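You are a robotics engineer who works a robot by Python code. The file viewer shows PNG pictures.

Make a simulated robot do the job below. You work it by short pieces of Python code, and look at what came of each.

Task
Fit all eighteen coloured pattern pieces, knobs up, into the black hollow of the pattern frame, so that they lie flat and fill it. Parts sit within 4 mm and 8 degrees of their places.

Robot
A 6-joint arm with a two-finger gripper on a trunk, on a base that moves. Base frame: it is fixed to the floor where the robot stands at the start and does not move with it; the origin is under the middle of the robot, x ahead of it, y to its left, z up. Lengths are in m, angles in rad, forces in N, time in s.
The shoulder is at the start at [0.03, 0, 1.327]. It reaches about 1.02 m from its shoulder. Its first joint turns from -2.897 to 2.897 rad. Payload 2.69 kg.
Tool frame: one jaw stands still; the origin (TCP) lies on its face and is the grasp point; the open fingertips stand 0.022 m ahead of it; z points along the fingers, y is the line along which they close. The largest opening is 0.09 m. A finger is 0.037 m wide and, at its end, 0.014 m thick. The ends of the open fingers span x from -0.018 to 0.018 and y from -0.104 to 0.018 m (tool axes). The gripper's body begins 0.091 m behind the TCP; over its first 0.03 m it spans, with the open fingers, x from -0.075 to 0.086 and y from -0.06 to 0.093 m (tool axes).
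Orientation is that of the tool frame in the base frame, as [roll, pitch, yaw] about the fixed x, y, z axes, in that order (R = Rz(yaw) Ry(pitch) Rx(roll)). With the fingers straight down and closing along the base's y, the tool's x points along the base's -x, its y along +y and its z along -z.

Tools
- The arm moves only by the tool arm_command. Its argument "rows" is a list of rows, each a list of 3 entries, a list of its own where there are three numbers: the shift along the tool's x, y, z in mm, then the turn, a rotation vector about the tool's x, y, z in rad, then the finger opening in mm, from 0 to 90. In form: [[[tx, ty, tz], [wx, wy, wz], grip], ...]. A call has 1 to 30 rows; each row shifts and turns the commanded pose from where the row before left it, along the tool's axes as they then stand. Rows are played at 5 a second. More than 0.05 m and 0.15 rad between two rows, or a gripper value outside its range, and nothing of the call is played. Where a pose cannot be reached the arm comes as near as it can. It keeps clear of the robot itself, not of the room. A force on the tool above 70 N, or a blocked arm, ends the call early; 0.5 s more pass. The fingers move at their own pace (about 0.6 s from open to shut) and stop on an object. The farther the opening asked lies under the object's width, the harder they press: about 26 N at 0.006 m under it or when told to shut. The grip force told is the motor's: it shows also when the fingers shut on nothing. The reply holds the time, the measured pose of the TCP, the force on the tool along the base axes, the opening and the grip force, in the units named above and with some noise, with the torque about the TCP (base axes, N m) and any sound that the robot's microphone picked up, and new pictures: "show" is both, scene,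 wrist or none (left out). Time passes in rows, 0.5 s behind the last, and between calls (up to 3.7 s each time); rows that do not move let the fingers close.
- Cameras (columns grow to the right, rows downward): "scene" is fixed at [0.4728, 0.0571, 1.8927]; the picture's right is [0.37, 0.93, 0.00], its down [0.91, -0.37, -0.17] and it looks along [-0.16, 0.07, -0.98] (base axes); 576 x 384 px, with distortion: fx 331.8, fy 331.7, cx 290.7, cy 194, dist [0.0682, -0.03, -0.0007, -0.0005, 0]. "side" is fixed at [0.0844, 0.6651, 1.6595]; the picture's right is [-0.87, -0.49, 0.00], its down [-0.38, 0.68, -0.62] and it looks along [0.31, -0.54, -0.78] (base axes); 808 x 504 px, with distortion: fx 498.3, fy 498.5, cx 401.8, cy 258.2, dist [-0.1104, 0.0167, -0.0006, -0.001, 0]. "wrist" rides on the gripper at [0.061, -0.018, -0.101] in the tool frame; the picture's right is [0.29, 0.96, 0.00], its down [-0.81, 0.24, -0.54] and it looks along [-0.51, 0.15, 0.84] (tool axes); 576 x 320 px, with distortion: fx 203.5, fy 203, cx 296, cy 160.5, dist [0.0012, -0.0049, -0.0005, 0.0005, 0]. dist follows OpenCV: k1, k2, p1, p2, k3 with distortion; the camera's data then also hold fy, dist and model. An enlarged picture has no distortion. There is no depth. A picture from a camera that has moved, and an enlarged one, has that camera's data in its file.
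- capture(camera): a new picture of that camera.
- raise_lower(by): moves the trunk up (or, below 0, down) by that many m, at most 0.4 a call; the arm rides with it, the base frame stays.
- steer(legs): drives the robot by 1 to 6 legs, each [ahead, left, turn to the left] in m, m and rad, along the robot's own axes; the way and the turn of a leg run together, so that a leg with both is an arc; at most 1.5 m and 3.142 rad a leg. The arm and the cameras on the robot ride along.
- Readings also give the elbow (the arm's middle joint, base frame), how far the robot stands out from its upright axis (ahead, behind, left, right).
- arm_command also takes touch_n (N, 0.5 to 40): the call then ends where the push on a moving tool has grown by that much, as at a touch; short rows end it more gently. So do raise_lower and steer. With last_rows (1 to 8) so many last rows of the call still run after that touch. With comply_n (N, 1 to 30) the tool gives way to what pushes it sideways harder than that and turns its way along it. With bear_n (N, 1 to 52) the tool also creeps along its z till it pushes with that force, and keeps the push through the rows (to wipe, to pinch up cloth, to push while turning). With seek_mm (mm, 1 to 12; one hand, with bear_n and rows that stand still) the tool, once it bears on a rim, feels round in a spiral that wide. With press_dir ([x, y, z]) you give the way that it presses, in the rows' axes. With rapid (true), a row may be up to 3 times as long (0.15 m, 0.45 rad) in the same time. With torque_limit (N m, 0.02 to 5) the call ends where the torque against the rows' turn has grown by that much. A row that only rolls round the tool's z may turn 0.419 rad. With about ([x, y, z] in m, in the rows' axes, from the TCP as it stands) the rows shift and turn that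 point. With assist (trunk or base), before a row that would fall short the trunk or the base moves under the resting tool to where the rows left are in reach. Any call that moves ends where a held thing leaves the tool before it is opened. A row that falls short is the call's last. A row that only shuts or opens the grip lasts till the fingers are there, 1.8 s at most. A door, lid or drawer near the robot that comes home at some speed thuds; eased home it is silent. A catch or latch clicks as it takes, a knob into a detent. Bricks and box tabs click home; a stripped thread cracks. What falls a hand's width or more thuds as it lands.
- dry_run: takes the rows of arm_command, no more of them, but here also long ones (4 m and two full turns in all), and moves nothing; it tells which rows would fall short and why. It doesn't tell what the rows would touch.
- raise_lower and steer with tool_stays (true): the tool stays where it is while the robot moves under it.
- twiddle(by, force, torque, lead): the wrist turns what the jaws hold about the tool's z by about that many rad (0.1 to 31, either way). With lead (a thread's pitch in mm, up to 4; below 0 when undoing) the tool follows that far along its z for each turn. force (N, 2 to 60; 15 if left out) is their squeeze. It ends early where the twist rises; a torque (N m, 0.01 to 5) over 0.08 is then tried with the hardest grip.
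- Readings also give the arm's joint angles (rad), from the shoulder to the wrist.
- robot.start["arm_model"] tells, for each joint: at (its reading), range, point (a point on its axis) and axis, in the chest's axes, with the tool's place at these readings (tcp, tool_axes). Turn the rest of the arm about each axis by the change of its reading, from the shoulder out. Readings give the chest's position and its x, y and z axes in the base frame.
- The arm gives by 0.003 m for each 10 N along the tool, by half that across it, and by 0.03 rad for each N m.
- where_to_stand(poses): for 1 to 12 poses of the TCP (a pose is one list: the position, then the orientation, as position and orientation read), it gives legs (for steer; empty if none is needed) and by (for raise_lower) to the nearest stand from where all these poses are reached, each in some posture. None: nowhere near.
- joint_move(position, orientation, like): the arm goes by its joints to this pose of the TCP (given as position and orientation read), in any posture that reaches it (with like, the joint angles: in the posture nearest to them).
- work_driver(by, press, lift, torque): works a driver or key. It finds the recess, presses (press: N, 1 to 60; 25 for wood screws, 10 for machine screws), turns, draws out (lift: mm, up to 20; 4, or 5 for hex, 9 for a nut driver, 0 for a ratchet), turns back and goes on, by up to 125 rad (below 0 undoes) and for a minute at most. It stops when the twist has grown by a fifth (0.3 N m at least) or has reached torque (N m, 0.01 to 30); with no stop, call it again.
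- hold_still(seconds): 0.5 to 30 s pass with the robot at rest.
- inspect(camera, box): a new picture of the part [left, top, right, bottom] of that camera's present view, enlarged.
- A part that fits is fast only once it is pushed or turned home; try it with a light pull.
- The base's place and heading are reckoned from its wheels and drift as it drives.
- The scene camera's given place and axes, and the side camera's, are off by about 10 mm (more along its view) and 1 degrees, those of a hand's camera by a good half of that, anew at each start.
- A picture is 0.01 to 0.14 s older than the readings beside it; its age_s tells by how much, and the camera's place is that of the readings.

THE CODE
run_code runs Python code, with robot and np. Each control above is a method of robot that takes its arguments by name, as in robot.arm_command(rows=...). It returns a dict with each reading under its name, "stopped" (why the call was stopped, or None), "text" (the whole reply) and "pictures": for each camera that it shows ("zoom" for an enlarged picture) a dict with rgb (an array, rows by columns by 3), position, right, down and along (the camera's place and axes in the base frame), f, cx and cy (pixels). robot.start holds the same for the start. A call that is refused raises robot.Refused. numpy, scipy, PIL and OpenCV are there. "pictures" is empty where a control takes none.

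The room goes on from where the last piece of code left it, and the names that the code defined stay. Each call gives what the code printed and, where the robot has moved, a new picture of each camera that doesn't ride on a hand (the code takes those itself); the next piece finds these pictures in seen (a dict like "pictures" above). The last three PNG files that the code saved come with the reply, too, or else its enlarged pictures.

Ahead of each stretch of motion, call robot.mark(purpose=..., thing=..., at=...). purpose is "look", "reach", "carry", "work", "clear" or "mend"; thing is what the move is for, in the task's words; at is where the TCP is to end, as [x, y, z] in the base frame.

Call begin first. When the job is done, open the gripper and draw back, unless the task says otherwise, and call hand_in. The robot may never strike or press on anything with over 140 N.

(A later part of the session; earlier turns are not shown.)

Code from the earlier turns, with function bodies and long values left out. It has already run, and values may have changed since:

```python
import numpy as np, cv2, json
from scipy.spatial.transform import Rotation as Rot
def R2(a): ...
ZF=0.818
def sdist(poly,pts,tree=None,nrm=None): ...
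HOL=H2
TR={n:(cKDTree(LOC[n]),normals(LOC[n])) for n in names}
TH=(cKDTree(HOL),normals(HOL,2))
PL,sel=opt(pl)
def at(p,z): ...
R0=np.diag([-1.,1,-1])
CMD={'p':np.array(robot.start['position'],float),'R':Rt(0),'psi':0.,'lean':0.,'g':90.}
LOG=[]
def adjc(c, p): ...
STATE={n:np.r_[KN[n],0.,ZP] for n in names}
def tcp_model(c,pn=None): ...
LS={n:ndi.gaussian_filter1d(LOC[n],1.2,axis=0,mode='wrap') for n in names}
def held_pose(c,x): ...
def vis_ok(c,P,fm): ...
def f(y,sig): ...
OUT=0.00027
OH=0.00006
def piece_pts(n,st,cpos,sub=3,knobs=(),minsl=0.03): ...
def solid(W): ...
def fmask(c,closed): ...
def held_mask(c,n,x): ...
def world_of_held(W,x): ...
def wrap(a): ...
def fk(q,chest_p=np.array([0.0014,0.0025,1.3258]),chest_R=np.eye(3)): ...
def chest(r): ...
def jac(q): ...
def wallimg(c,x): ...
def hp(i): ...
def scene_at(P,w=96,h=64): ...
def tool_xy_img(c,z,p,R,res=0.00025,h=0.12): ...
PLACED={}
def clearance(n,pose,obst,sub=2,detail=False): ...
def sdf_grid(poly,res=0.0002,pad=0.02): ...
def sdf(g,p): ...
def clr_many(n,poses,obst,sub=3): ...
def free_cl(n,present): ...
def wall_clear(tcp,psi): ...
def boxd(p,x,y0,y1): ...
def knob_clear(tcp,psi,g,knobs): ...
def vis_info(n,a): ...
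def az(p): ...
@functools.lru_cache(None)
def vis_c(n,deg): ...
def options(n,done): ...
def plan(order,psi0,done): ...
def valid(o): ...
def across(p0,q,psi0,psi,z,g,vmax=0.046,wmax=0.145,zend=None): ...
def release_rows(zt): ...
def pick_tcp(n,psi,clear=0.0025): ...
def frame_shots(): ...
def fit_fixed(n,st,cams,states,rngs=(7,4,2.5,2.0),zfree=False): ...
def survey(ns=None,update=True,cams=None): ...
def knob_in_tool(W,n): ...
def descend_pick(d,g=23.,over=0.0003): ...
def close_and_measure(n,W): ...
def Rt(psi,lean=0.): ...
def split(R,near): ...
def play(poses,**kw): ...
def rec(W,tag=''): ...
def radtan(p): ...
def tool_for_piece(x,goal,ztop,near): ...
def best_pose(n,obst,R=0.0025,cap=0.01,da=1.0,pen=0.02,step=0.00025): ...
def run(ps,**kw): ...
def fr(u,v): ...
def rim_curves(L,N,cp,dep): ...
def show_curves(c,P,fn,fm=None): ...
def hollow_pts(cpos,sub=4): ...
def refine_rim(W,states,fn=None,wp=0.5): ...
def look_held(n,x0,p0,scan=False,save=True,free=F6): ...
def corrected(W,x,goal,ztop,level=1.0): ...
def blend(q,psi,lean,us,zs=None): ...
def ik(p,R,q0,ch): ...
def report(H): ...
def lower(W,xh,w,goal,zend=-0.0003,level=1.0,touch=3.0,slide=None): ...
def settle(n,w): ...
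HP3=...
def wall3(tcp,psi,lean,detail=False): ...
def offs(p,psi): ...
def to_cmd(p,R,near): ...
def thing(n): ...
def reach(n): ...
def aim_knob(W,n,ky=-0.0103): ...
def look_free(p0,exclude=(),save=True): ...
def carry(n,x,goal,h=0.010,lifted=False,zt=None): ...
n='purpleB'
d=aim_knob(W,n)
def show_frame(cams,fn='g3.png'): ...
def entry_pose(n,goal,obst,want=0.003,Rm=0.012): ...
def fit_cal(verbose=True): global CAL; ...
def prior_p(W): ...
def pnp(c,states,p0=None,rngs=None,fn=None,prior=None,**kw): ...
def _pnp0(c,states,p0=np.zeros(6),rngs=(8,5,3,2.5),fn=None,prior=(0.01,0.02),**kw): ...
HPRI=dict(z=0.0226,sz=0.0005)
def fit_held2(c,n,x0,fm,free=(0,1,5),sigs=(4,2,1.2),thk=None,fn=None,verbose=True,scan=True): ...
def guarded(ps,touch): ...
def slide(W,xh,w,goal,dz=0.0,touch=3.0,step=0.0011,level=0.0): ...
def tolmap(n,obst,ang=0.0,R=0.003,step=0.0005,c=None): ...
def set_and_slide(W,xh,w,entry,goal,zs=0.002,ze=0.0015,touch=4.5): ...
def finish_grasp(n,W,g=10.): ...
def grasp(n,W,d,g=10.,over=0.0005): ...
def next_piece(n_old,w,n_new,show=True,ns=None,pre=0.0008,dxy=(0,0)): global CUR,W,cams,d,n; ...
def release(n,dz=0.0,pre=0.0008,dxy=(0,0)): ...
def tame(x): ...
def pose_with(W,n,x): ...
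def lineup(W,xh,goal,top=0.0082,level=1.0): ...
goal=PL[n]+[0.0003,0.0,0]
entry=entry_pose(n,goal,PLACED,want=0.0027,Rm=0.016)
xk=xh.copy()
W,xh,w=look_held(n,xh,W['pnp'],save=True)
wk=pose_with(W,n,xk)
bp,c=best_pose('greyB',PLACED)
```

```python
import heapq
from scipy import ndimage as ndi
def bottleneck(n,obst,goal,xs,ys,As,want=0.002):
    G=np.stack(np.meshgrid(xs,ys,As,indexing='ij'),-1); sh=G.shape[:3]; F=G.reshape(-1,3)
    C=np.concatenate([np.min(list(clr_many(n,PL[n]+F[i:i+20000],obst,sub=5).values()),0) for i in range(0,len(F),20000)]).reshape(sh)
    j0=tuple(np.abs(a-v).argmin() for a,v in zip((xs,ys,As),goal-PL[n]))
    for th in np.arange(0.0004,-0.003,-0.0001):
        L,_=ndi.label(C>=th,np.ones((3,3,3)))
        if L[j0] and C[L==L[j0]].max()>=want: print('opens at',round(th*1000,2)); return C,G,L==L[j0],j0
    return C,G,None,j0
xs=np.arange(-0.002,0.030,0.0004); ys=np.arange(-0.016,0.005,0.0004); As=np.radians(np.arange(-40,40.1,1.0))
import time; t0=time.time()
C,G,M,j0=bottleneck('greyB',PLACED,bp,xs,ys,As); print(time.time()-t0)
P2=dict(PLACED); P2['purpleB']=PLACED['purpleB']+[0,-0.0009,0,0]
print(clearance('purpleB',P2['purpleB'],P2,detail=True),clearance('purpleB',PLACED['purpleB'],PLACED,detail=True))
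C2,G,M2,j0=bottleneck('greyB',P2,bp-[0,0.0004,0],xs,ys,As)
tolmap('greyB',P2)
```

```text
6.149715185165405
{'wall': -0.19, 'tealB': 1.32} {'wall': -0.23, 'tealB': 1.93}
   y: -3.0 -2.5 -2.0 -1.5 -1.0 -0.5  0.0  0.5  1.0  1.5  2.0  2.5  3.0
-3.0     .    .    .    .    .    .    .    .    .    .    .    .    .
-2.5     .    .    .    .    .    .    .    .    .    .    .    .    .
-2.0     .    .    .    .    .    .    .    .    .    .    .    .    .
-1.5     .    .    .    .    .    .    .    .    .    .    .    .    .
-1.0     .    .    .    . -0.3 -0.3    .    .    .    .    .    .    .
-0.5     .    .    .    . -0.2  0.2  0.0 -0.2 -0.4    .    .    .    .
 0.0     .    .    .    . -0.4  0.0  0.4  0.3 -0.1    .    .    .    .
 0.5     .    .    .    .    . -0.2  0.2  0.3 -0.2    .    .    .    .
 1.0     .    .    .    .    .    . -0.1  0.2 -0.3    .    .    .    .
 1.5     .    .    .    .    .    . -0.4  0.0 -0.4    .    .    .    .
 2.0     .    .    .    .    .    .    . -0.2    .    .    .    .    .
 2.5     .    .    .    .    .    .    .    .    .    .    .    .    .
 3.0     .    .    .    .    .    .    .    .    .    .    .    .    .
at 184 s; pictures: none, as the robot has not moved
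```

```python
TILT=np.zeros(3)
def Rgoal(a,tilt=None): return Rot.from_rotvec(TILT if tilt is None else tilt).as_matrix()@Rot.from_euler('z',a).as_matrix()
def tool_for_piece(x,goal,ztop,near):
    Rrel=Rot.from_rotvec([x[3],x[4],0]).as_matrix()@R0@Rot.from_euler('z',x[5]).as_matrix()
    R=Rgoal(goal[2])@Rrel.T
    return np.r_[goal[:2],ztop]-R@x[:3],R
def corrected(W,x,goal,ztop,level=1.0,tilt=None):
    t,Rp=held_pose(adjc(W,W['pnp']),x); pT,RT=tcp_model(W)
    rv=Rot.from_matrix(Rgoal(goal[2],tilt)@Rp.T).as_rotvec(); rv[:2]*=level; dR=Rot.from_rotvec(rv).as_matrix()
    pnew=np.r_[goal[:2],ztop]-dR@(t-pT)
    psi,lean=split(dR@CMD['R'],CMD['psi'])
    return CMD['p']+(pnew-pT),psi,lean
def low_toward(az_deg,deg):
    u=np.array([np.cos(np.radians(az_deg)),np.sin(np.radians(az_deg)),0]); return np.cross([0,0,1],u)*np.radians(deg)
def lat(p,n,obst):
    out={'wall':-sdist(HOL,p,*TH)-OUT-OH}
    for m,st in obst.items():
        if m!=n and np.hypot(*(st[:2]-p.mean(0)))<0.14: out[m]=sdist(LS[m],(p-st[:2])@R2(st[2]),*TR[m])-2*OUT
    return out
def clr3(n,t,Rp,obst,zm=0.001):
    """lateral clearance of that part of the outline whose lower edge is under the rim (plus zm), by neighbour; and the height of the rest over what it overlaps"""
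    P=at(LS[n][::2],0); top=P@Rp.T+t; bot=(P-[0,0,0.006])@Rp.T+t; zb=bot[:,2]-ZF
    f=np.clip(-zb/0.006,0,1)[:,None]; mid=bot+(top-bot)*f
    a=lat(bot[:,:2],n,obst); b=lat(mid[:,:2],n,obst); o={}; hv={}
    for m in a:
        c=np.minimum(a[m],b[m]); s=zb<zm
        if s.any() and c[s].min()<0.005: o[m]=round(float(c[s].min()*1000),2)
        if (c<0.0002).any(): hv[m]=round(float(zb[c<0.0002].min()*1000),2)
    return o,hv,(round(zb.min()*1000,1),round(zb.max()*1000,1))
n_='greyB'
print(Rgoal(0,low_toward(-90,5))@[0,-0.03,0])
for azd in (-90,-105,-120):
  for off in ((1.5,2.0),(2.0,2.5),(2.5,2.5),(3,3)):
    tl=low_toward(azd,5); t=np.r_[PL[n_][:2]+np.array(off)/1000,ZF+0.0050]
    print(azd,off,clr3(n_,t,Rgoal(PL[n_][2],tl),PLACED))
```

```text
[-0.     -0.0299 -0.0026]
-90 (1.5, 2.0) ({'wall': 0.72, 'purpleB': 0.88}, {'wall': 1.47}, (np.float64(-3.2), np.float64(2.2)))
-90 (2.0, 2.5) ({'wall': 0.94, 'purpleB': 1.02}, {'wall': 1.47}, (np.float64(-3.2), np.float64(2.2)))
-90 (2.5, 2.5) ({'wall': 1.37, 'purpleB': 0.74}, {'wall': 1.39}, (np.float64(-3.2), np.float64(2.2)))
-90 (3, 3) ({'wall': 1.58, 'purpleB': 0.9}, {'wall': 1.39}, (np.float64(-3.2), np.float64(2.2)))
-105 (1.5, 2.0) ({'wall': 0.84, 'purpleB': 0.82}, {'wall': 1.78}, (np.float64(-3.1), np.float64(2.0)))
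-105 (2.0, 2.5) ({'wall': 1.05, 'purpleB': 0.97}, {'wall': 1.78}, (np.float64(-3.1), np.float64(2.0)))
-105 (2.5, 2.5) ({'wall': 1.48, 'purpleB': 0.69}, {'wall': 1.73}, (np.float64(-3.1), np.float64(2.0)))
-105 (3, 3) ({'wall': 1.7, 'purpleB': 0.87}, {'wall': 1.69}, (np.float64(-3.1), np.float64(2.0)))
-120 (1.5, 2.0) ({'wall': 0.96, 'purpleB': 0.75}, {'wall': 1.44}, (np.float64(-3.4), np.float64(2.0)))
-120 (2.0, 2.5) ({'wall': 1.18, 'purpleB': 0.91}, {'wall': 1.35}, (np.float64(-3.4), np.float64(2.0)))
-120 (2.5, 2.5) ({'wall': 1.61, 'purpleB': 0.63}, {'wall': 1.35}, (np.float64(-3.4), np.float64(2.0)))
-120 (3, 3) ({'wall': 1.83, 'purpleB': 0.81}, {'wall': 1.26}, (np.float64(-3.4), np.float64(2.0)))
at 184 s; pictures: none, as the robot has not moved
```

```python
W,xh,w=grasp(n,W,d)
assert 0.012<LOG[-1]['finger_gap']<0.0145
print(HP3.round(3))
```

```text
t 185.1 pos [0.5443, 0.0336, 0.8269] err [2.8 0.9 2.3] [ 0.21  0.12 -0.09] F [0.5, 0.7, 3.8] gap 0.0219 0.1 stop None
pnp n 763 mad 0.33 vs prior [-2.6  0.1  0.2 -0.3  0.2 -0.1]
true-cmd [3.27 1.9  9.76] [0.05 0.05 0.42] true-fk [1.45 2.57 5.32] [-5.1 -0.3  6.9]
to go [-0.4  -1.53  0.06] tilt [-2.88  0.1 ]
t 186.2 pos [0.5444, 0.0332, 0.8272] err [2.9 0.5 2.6] [ 0.18  0.07 -0.5 ] F [1.1, -1.5, 3.5] gap 0.0128 15.5 stop None
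held greyB mm [ 1.05 -8.75 22.4 ] deg [  4.12  -0.68 -59.2 ] out 0.25 n 279 score 3.768
pnp n 638 mad 0.19 vs prior [-2.3  0.6  0.4 -0.5 -0.4 -0. ]
rim refine [-0.44  0.55  0.3   0.43  1.03 -1.26] score 5.35 n 1929
piece-nominal mm [ 185.3  -407.71] deg -138.02 top-ZF -5.88 (-6.5..-5.2) | true-cmd [ 3.54  1.8  10.33] [ 0.04  0.11 -0.08] true-fk [1.8 3.6 5.5] [-5.3 -0.5  8.2]
on table: moved [-1.24  1.21] 0.59 z 0.62
[[ 0.016 -0.067 -0.075]
 [-0.017 -0.067 -0.075]
 [-0.025 -0.06  -0.13 ]
 [ 0.026 -0.06  -0.13 ]
 [-0.025 -0.06  -0.09 ]
 [-0.046 -0.018 -0.11 ]
 [-0.046  0.018 -0.11 ]
 [-0.076  0.048 -0.14 ]
 [-0.046  0.088 -0.17 ]
 [-0.005  0.099 -0.175]
 [ 0.012  0.09  -0.175]
 [ 0.088 -0.015 -0.115]
 [ 0.075 -0.035 -0.115]
 [ 0.038  0.    -0.17 ]
 [ 0.035  0.015 -0.17 ]
 [ 0.026  0.027 -0.17 ]
 [ 0.014  0.035 -0.17 ]
 [-0.001  0.038 -0.17 ]
 [-0.016  0.035 -0.17 ]
 [-0.028  0.026 -0.17 ]
 [-0.036  0.013 -0.17 ]
 [-0.038 -0.002 -0.17 ]
 [-0.034 -0.017 -0.17 ]
 [-0.025 -0.029 -0.17 ]
 [-0.012 -0.036 -0.17 ]
 [ 0.003 -0.038 -0.17 ]
 [ 0.018 -0.034 -0.17 ]
 [ 0.029 -0.024 -0.17 ]
 [ 0.036 -0.011 -0.17 ]]
at 186 s; pictures: scene, side, 1950_zoom.png, 1951_zoom.png, 1952_zoom.png
```

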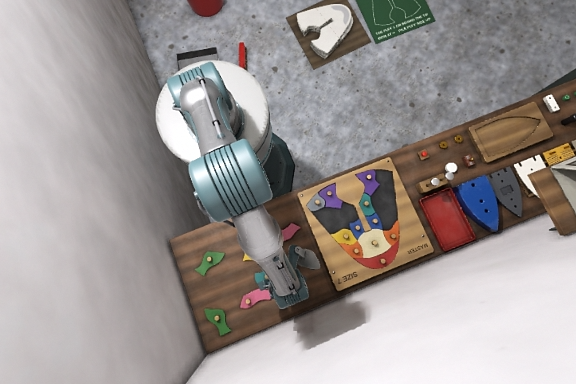

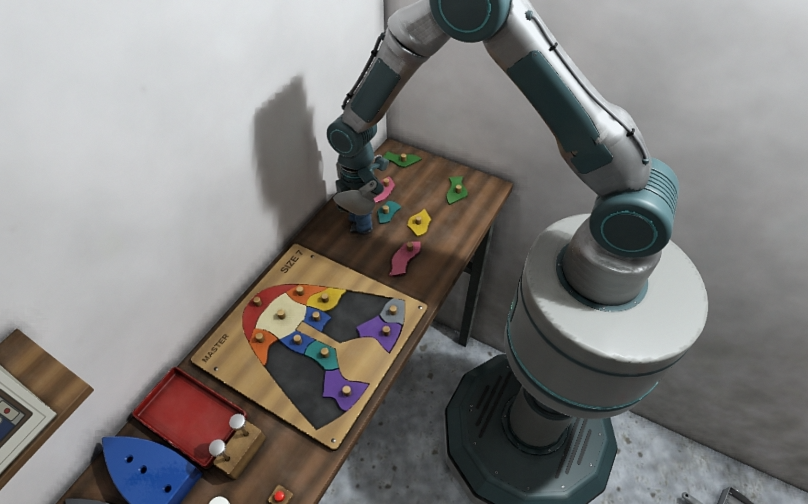

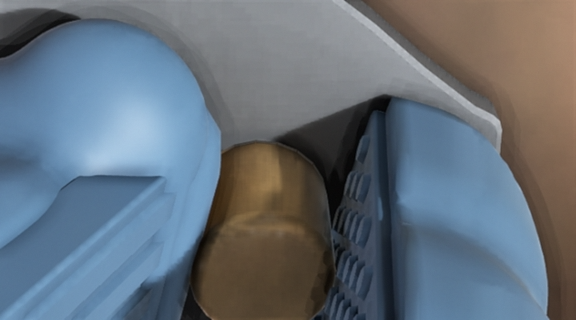

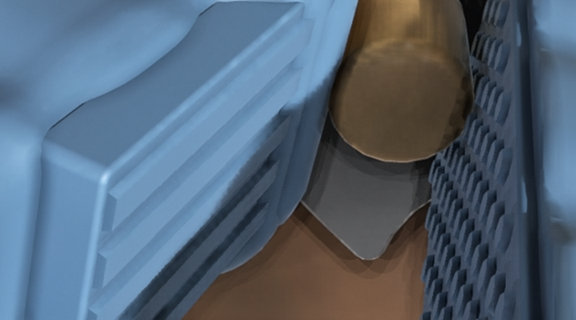

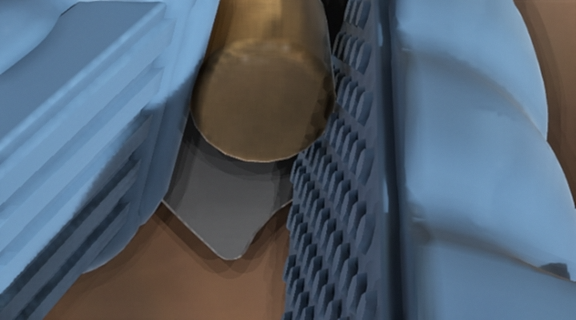

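```python
sc,sd=seen['scene'],seen['side']
def und(c,uv):
    K=np.array([[c['f'],0,c['cx']],[0,c['fy'],c['cy']],[0,0,1]]); q=cv2.undistortPoints(np.array([[uv]],float),K,np.array(c['dist']))[0,0]
    return np.array(c['along'])+q[0]*np.array(c['right'])+q[1]*np.array(c['down'])
def tri2(a,b):
    A=np.zeros((3,3));bb=np.zeros(3)
    for c,uv in ((sc,a),(sd,b)):
        dd=und(c,uv); dd/=np.linalg.norm(dd); M=np.eye(3)-np.outer(dd,dd); A+=M; bb+=M@np.array(c['position'])
    return np.linalg.solve(A,bb)
S1=tri2((435,181),(237,421)); S2=tri2((452,167),(217,447)); print(S1.round(3),S2.round(3),'ref purpleB knob',tri2((369,175),(346,391)).round(3))
xh=tame(xh)
TILT=low_toward(-105,5); entry=PL[n]+[0.0028,0.0035,0]
near=CMD['psi']+wrap(entry[2]-STATE[n][2]); p,R=tool_for_piece(xh,entry,ZF+0.005,near)
H=HP3@R.T+p; print('psi',np.degrees(near),'hand y max',H[:,1].max().round(3),H[H[:,1].argmax()].round(3),'nearest to screw',np.linalg.norm(H-S1,axis=1).min().round(3))
print('knob clear',knob_clear(p,near,0.02,[PLACED[m][:2] for m in PLACED]))
```

```text
[0.442 0.547 0.9  ] [0.425 0.597 0.932] ref purpleB knob [0.343 0.394 0.828]
psi 198.49514675541423 hand y max 0.499 [0.36  0.499 0.922] nearest to screw 0.091
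knob clear 0.011868530356918747
at 186 s; pictures: none, as the robot has not moved
```

```python
def state3(W,n,x):
    t,Rp=held_pose(adjc(W,W['pnp']),x); nz=Rp[:,2]
    print('tilt %.1f deg, low toward %.0f'%(np.degrees(np.arccos(nz[2])),np.degrees(np.arctan2(nz[1],nz[0]))),clr3(n,t,Rp,PLACED))
carry(n,xh,entry,h=0.013)
W,xh,w=look_held(n,xh,None,save=True); rec(W,'hover'); state3(W,n,xh)
print('to entry',((entry-w[:3])[:2]*1000).round(2))
```

```text
rows 25 wall 59.7 every row is in reach
t 191.4 pos [0.3693, 0.4336, 0.8455] err [2.9 2.  2.7] [ 0.14 -0.03 -0.3 ] F [0.6, -0.3, 0.2] gap 0.0128 13.0 stop None
held greyB mm [ 0.94 -8.18 23.05] deg [  3.18  -1.27 -59.1 ] out 0.21 n 277 score 4.181
pnp n 748 mad 0.32 vs prior [-3.7 -0.5  0.9 -0.9  0.8 -0.6]
rim refine [-0.32  0.05  0.14  0.41  1.6  -0.19] score 5.65 n 1896
piece-nominal mm [3.72 3.27] deg 0.03 top-ZF 12.16 (10.6..14.4) | true-cmd [ 3.54  0.61 10.3 ] [ 0.26 -0.07  0.01] true-fk [-0.6  1.1  4.1] [ 0.3 -1.4  8.7]
clearance {'wall': -3.22, 'purpleB': 0.5}
tilt 3.7 deg, low toward -99 ({}, {'wall': 8.02}, (np.float64(4.6), np.float64(8.4)))
to entry [-0.92  0.23]
at 191 s; pictures: scene, side, g1.png, g2.png
```

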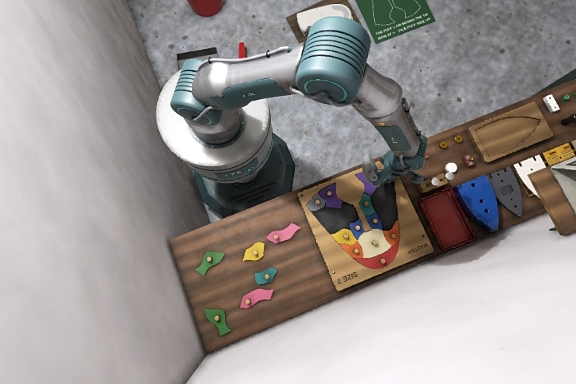

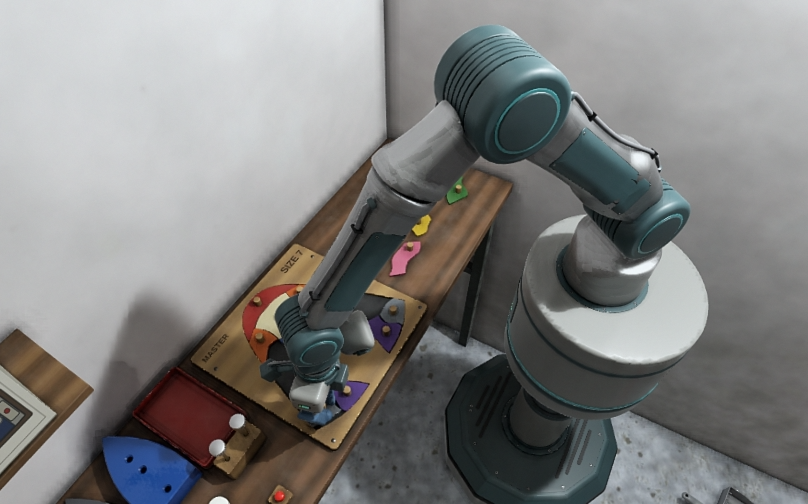

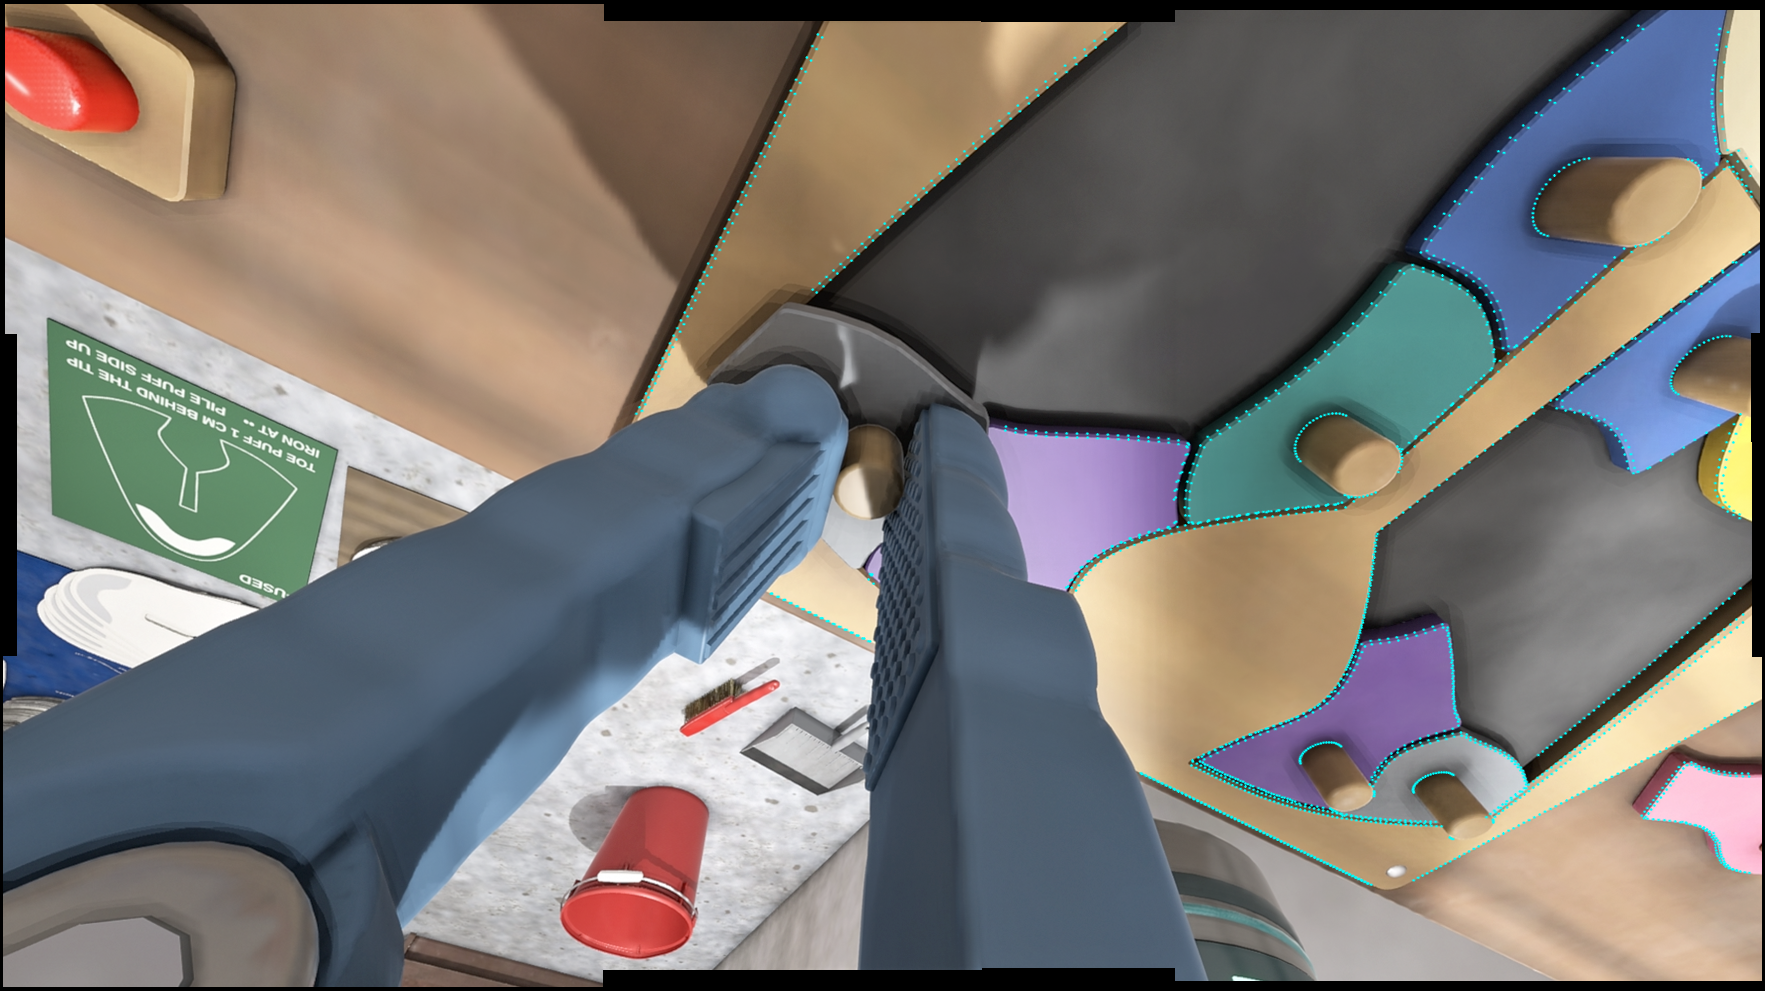

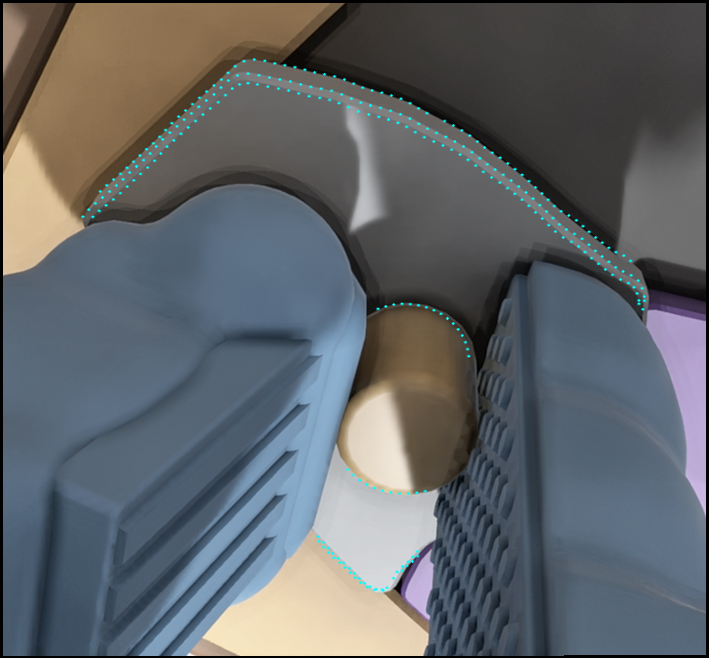

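```python
xk=xh.copy(); TILT=low_toward(-105,5.3)
q,psi,lean=corrected(W,xh,entry+[0.0002,0.0002,0],ZF+0.0054)
r=guarded(blend(q,psi,lean,[0.7,1,1,1],[0.15,0.45,0.75,1.0]),3.0)
W,xh,w=look_held(n,xk,W['pnp'],save=True); rec(W,'edge'); state3(W,n,xh); wk=pose_with(W,n,xk); state3(W,n,xk)
```

```text
t 193.1 pos [0.3696, 0.434, 0.8385] err [4.2 2.6 2.7] [ 0.11  0.25 -0.4 ] F [-0.2, 0.9, -0.3] gap 0.0128 13.1 stop None
held greyB mm [ 0.93 -8.16 23.12] deg [  3.01  -1.2  -59.14] out 0.19 n 271 score 4.553
pnp n 686 mad 0.32 vs prior [-3.8 -0.5 -0.   0.3 -0.2  0.6]
rim refine [-0.23  0.04  0.07  0.59  1.24  0.21] score 5.65 n 1681
piece-nominal mm [3.69 4.03] deg 0.04 top-ZF 5.28 (3.1..8.3) | true-cmd [ 4.34  1.   10.27] [0.17 0.2  0.01] true-fk [-0.2  1.6  5. ] [ 1.4 -2.3  6.6]
clearance {'wall': -3.94, 'purpleB': 1.15}
tilt 5.0 deg, low toward -104 ({'wall': 1.82, 'purpleB': 1.46}, {'wall': 1.88}, (np.float64(-2.9), np.float64(2.3)))
with kept in-hand pose: off [3.7  4.05] deg 0.09 top-ZF 5.35 (3.1..8.4) {'wall': -3.96, 'purpleB': 1.17}
tilt 5.1 deg, low toward -102 ({'wall': 1.79, 'purpleB': 1.48}, {'wall': 1.97}, (np.float64(-2.9), np.float64(2.5)))
at 193 s; pictures: scene, side, g1.png, g2.png
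```

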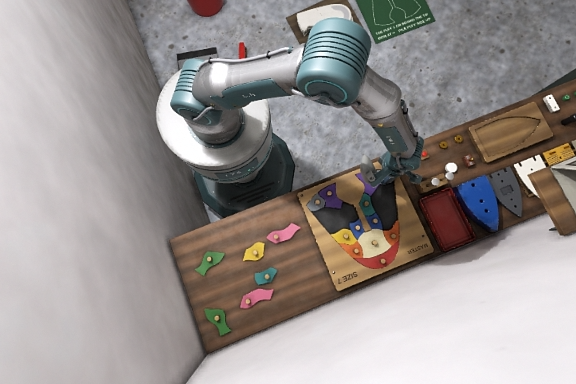

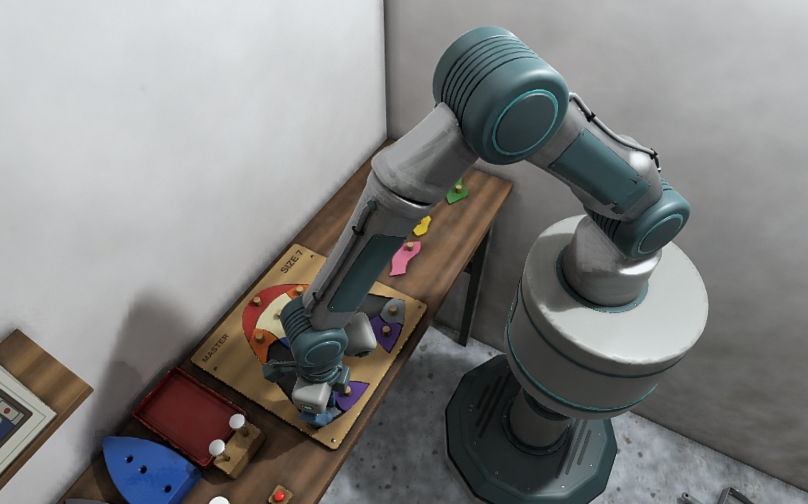

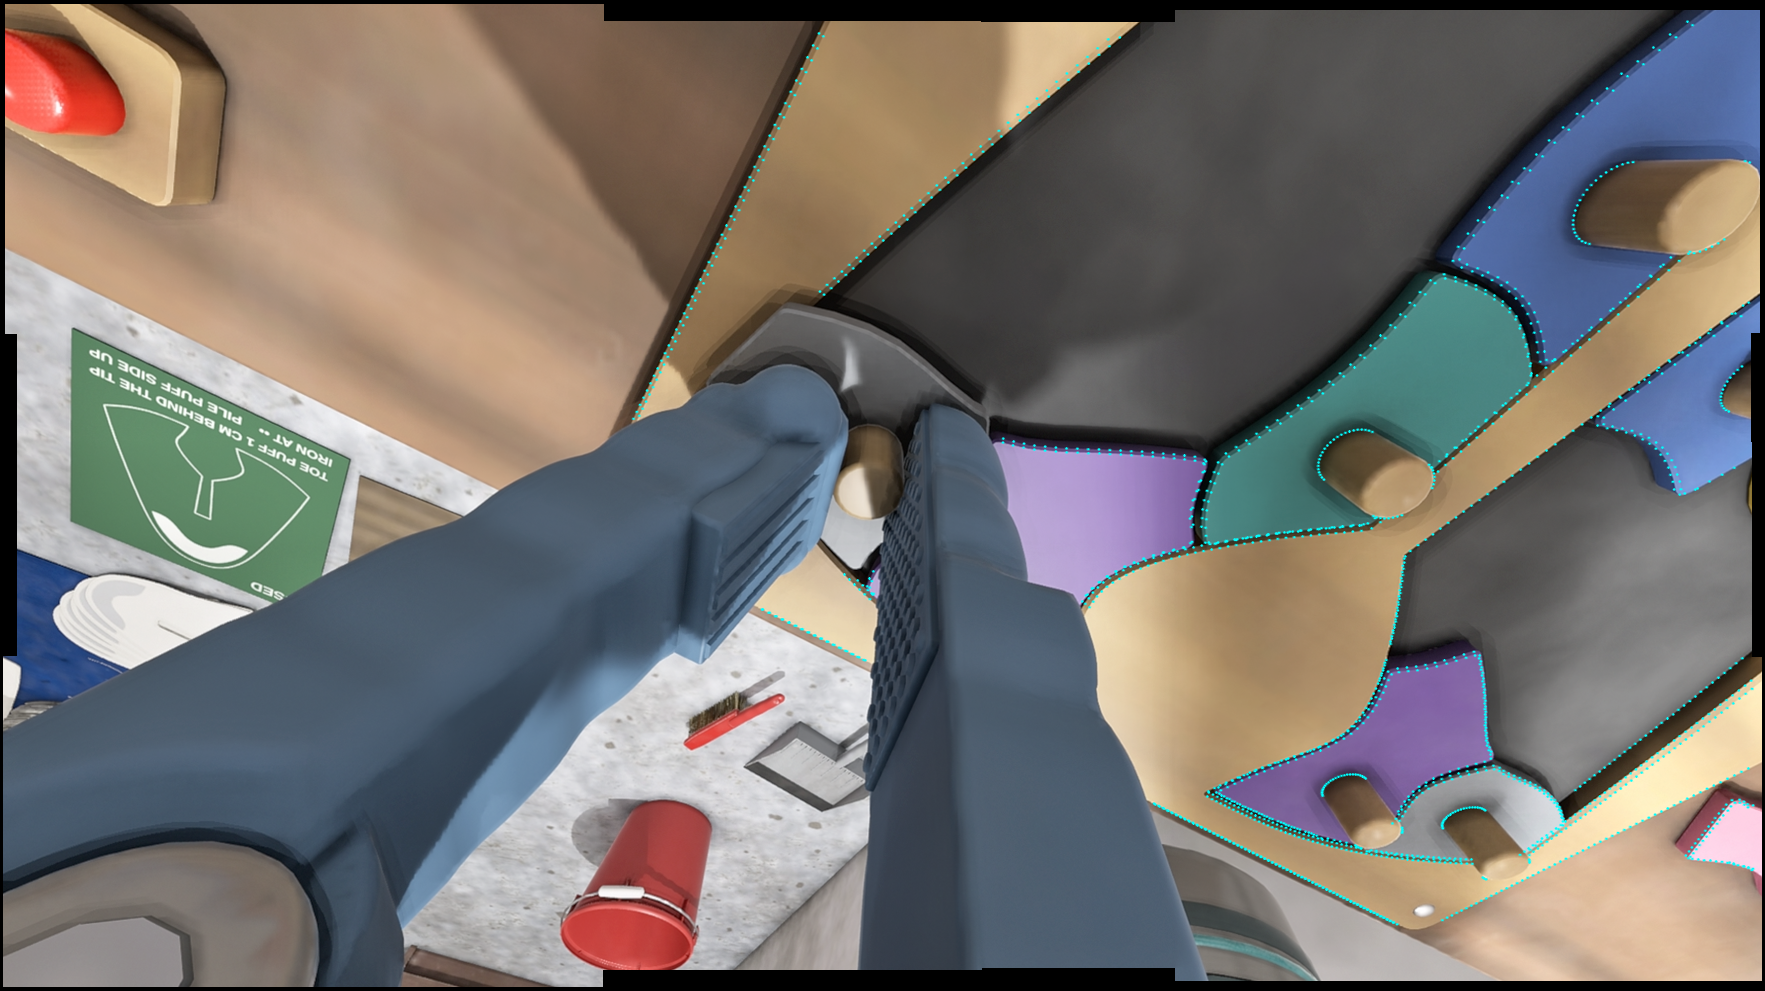

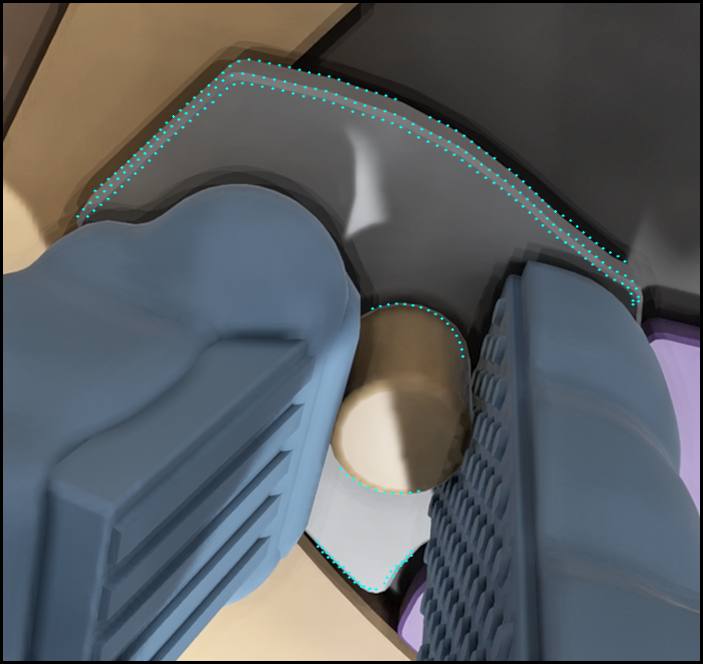

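```python
q,psi,lean=corrected(W,xk,PL[n]+[0.0004,0.0001,0],ZF+0.0055,level=0.0)
r=guarded(blend(q,psi,lean,[0.3,0.6,0.82,1.0],[0.5,1,1,1]),3.5)
W,xh,w=look_held(n,xk,W['pnp'],save=True); rec(W,'slid'); state3(W,n,xh); wk=pose_with(W,n,xk); state3(W,n,xk)
print(LOG[-1]['contact_force'])
```

```text
t 194.2 pos [0.3676, 0.4308, 0.8396] err [5.5 3.3 3.6] [ 0.01  0.4  -0.4 ] F [1.1, -0.2, 0.5] gap 0.0128 12.7 stop None
held greyB mm [ 1.   -8.22 23.03] deg [  2.92  -1.13 -59.  ] out 0.19 n 253 score 4.706
pnp n 521 mad 0.44 vs prior [-1.7  0.7  2.5 -2.2  0.9 -0.5]
rim refine [-1.52 -0.9  -2.15  2.9   0.34  2.02] score 5.52 n 1699
piece-nominal mm [ 1.51 -0.02] deg 0.15 top-ZF 5.66 (3.6..8.6) | true-cmd [ 5.41  0.84 10.41] [ 0.14  0.2  -0.  ] true-fk [0.1 0.7 4.8] [ 0.8 -2.5  6. ]
clearance {'wall': 0.54, 'purpleB': -1.14}
tilt 5.0 deg, low toward -105 ({'wall': 1.76, 'purpleB': -0.86}, {'wall': 2.6, 'purpleB': -2.38}, (np.float64(-2.4), np.float64(2.6)))
with kept in-hand pose: off [ 1.47 -0.07] deg 0.07 top-ZF 5.64 (3.4..8.7) {'wall': 0.6, 'purpleB': -1.16}
tilt 5.1 deg, low toward -102 ({'wall': 1.72, 'purpleB': -0.86}, {'wall': 2.67, 'purpleB': -2.51}, (np.float64(-2.6), np.float64(2.7)))
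[1.1, -0.2, 0.5]
at 194 s; pictures: scene, side, g1.png, g2.png
```

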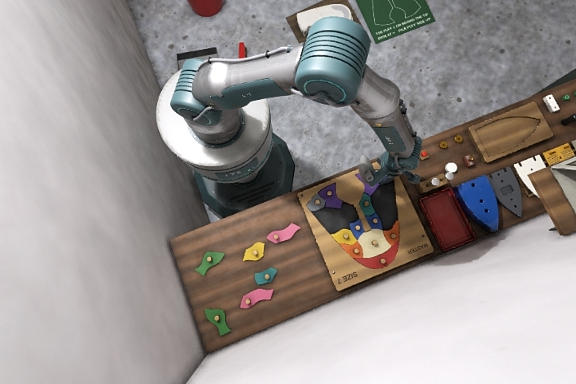

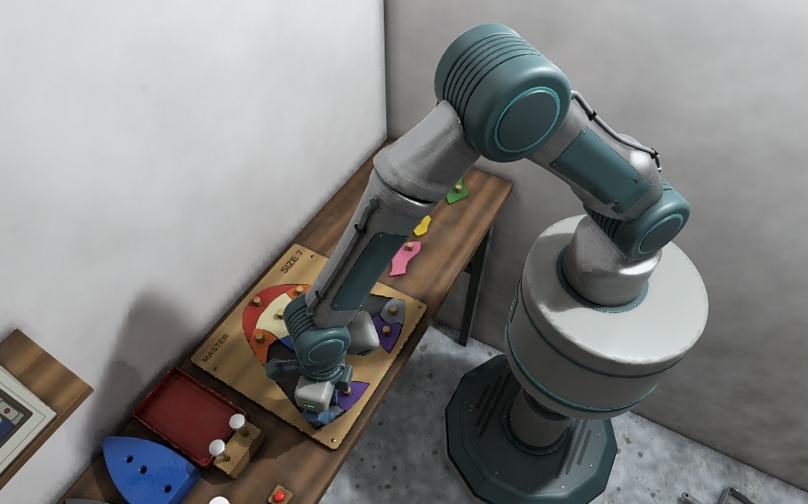

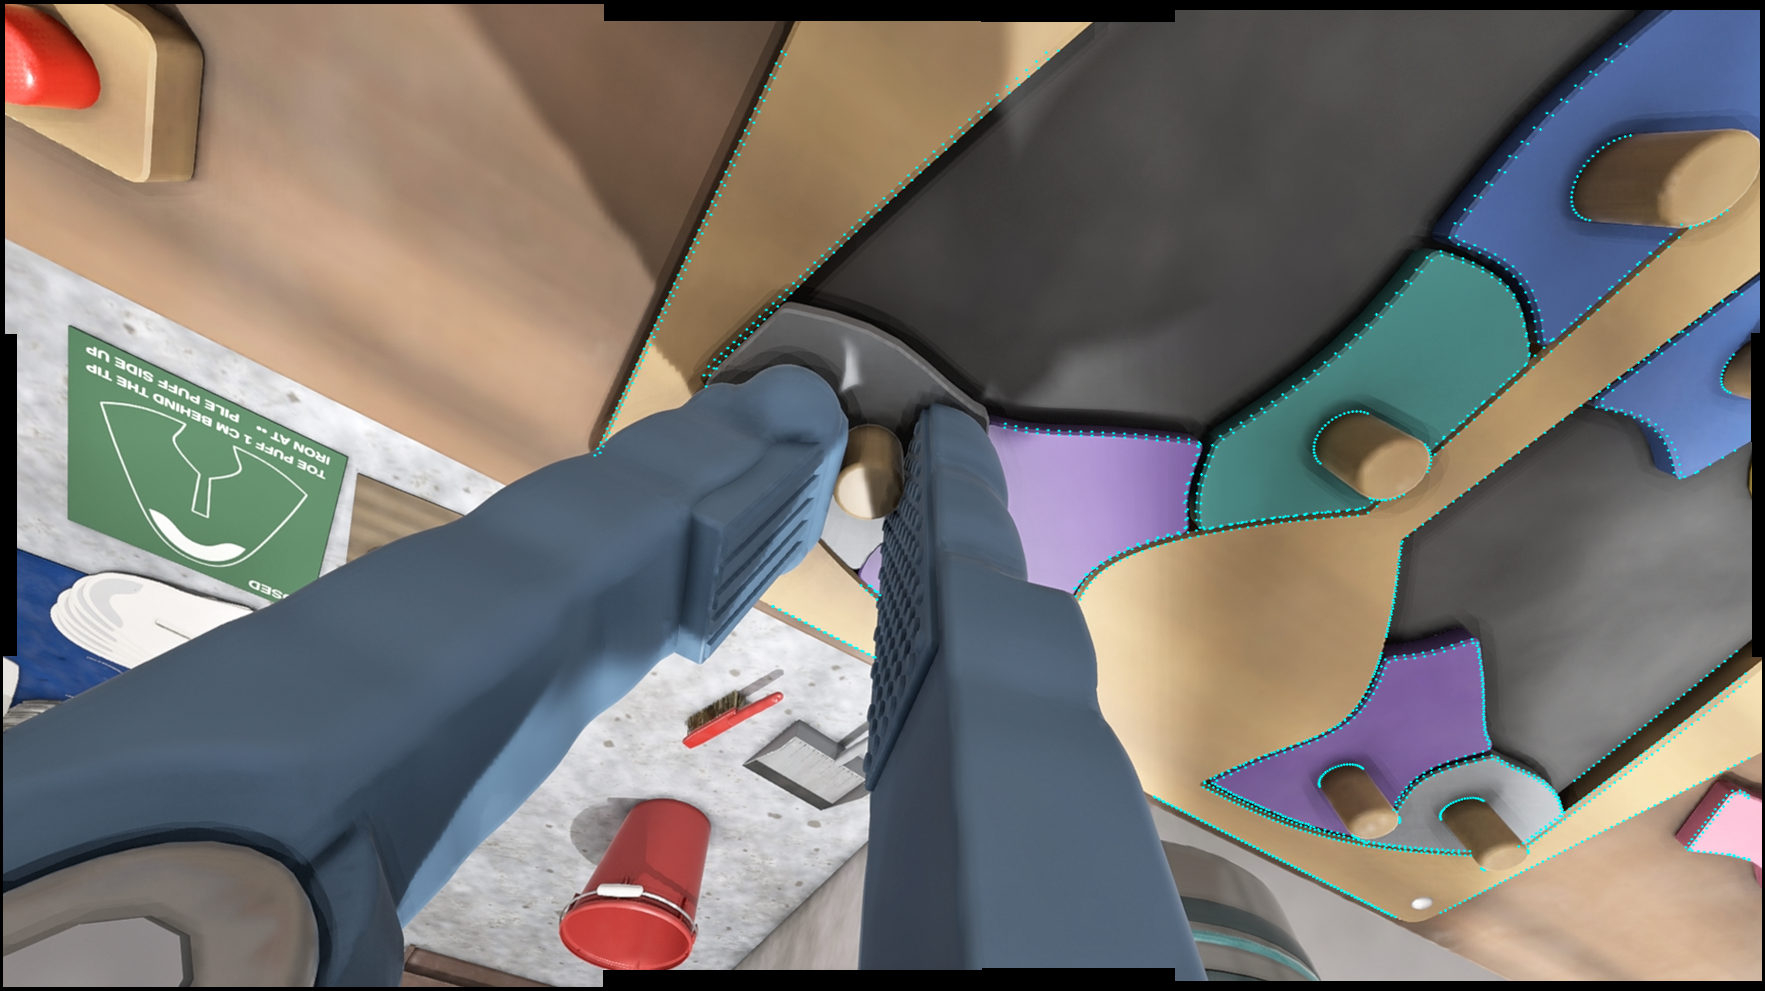

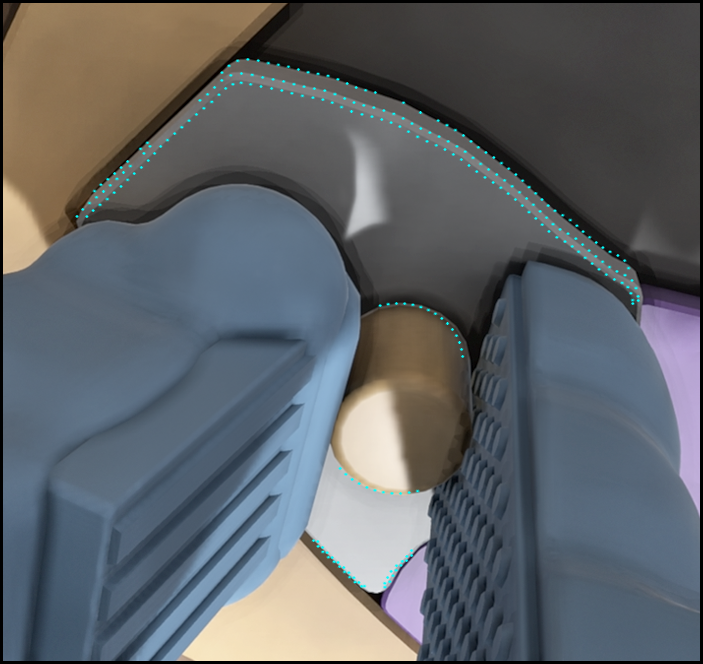

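```python
def path3(W,x,wps):
    ps=[]
    for goal,zt,tl in wps:
        q,psi,lean=corrected(W,x,goal,ZF+zt,tilt=tl); ps.append([q,psi,lean,CMD['g']])
    return ps
T0=TILT*5.0/5.3
wps=[(PL[n]+[0.0008,-0.0002,0],0.0050,T0*0.85),(PL[n]+[0.0003,-0.0002,0],0.0040,T0*0.6),(PL[n]+[0.0002,-0.0001,0],0.0028,T0*0.35),(PL[n]+[0.0001,0.0001,0],0.0016,T0*0.12),(PL[n]+[0.0,0.0002,0],0.0006,T0*0)]
r=guarded(path3(W,xk,wps),4.0); TILT=np.zeros(3)
HPRI['seated']=True
W,xh,w=look_held(n,xk,W['pnp'],save=True); rec(W,'down'); state3(W,n,xh); wk=pose_with(W,n,xk); state3(W,n,xk)
print(LOG[-1]['contact_force'])
```

```text
t 195.6 pos [0.3653, 0.4323, 0.8353] err [4.3 2.6 3.7] [ 0.17  0.1  -0.41] F [0.7, 0.0, 0.1] gap 0.0128 12.5 stop None
held greyB mm [ 1.78 -7.59 22.17] deg [  1.94  -0.41 -60.25] out 0.47 n 198 score 4.617
pnp n 713 mad 0.33 vs prior [-3.3 -0.2  1.  -1.9  1.4  0.6]
rim refine [-0.25 -0.17  0.12 -0.23  1.41  0.4 ] score 5.58 n 1817
piece-nominal mm [-0.18 -0.22] deg -1.21 top-ZF 2.1 (1.5..2.8) | true-cmd [ 4.2   0.63 10.96] [ 0.28 -0.02 -0.08] true-fk [-0.5  0.3  4.3] [-1.7 -0.6  7.4]
clearance {'wall': 0.05, 'purpleB': -0.44}
tilt 1.6 deg, low toward 151 ({'wall': 0.1, 'purpleB': -0.57}, {'wall': -4.51, 'purpleB': -4.15}, (np.float64(-4.5), np.float64(-3.2)))
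with kept in-hand pose: off [-1.12  0.05] deg -0.06 top-ZF 1.16 (1.0..1.3) {'wall': -0.61, 'purpleB': -0.14}
tilt 0.3 deg, low toward -147 ({'wall': -0.61, 'purpleB': -0.13}, {'wall': -4.99, 'purpleB': -4.97}, (np.float64(-5.0), np.float64(-4.7)))
[0.7, 0.0, 0.1]
at 196 s; pictures: scene, side, g1.png, g2.png
```

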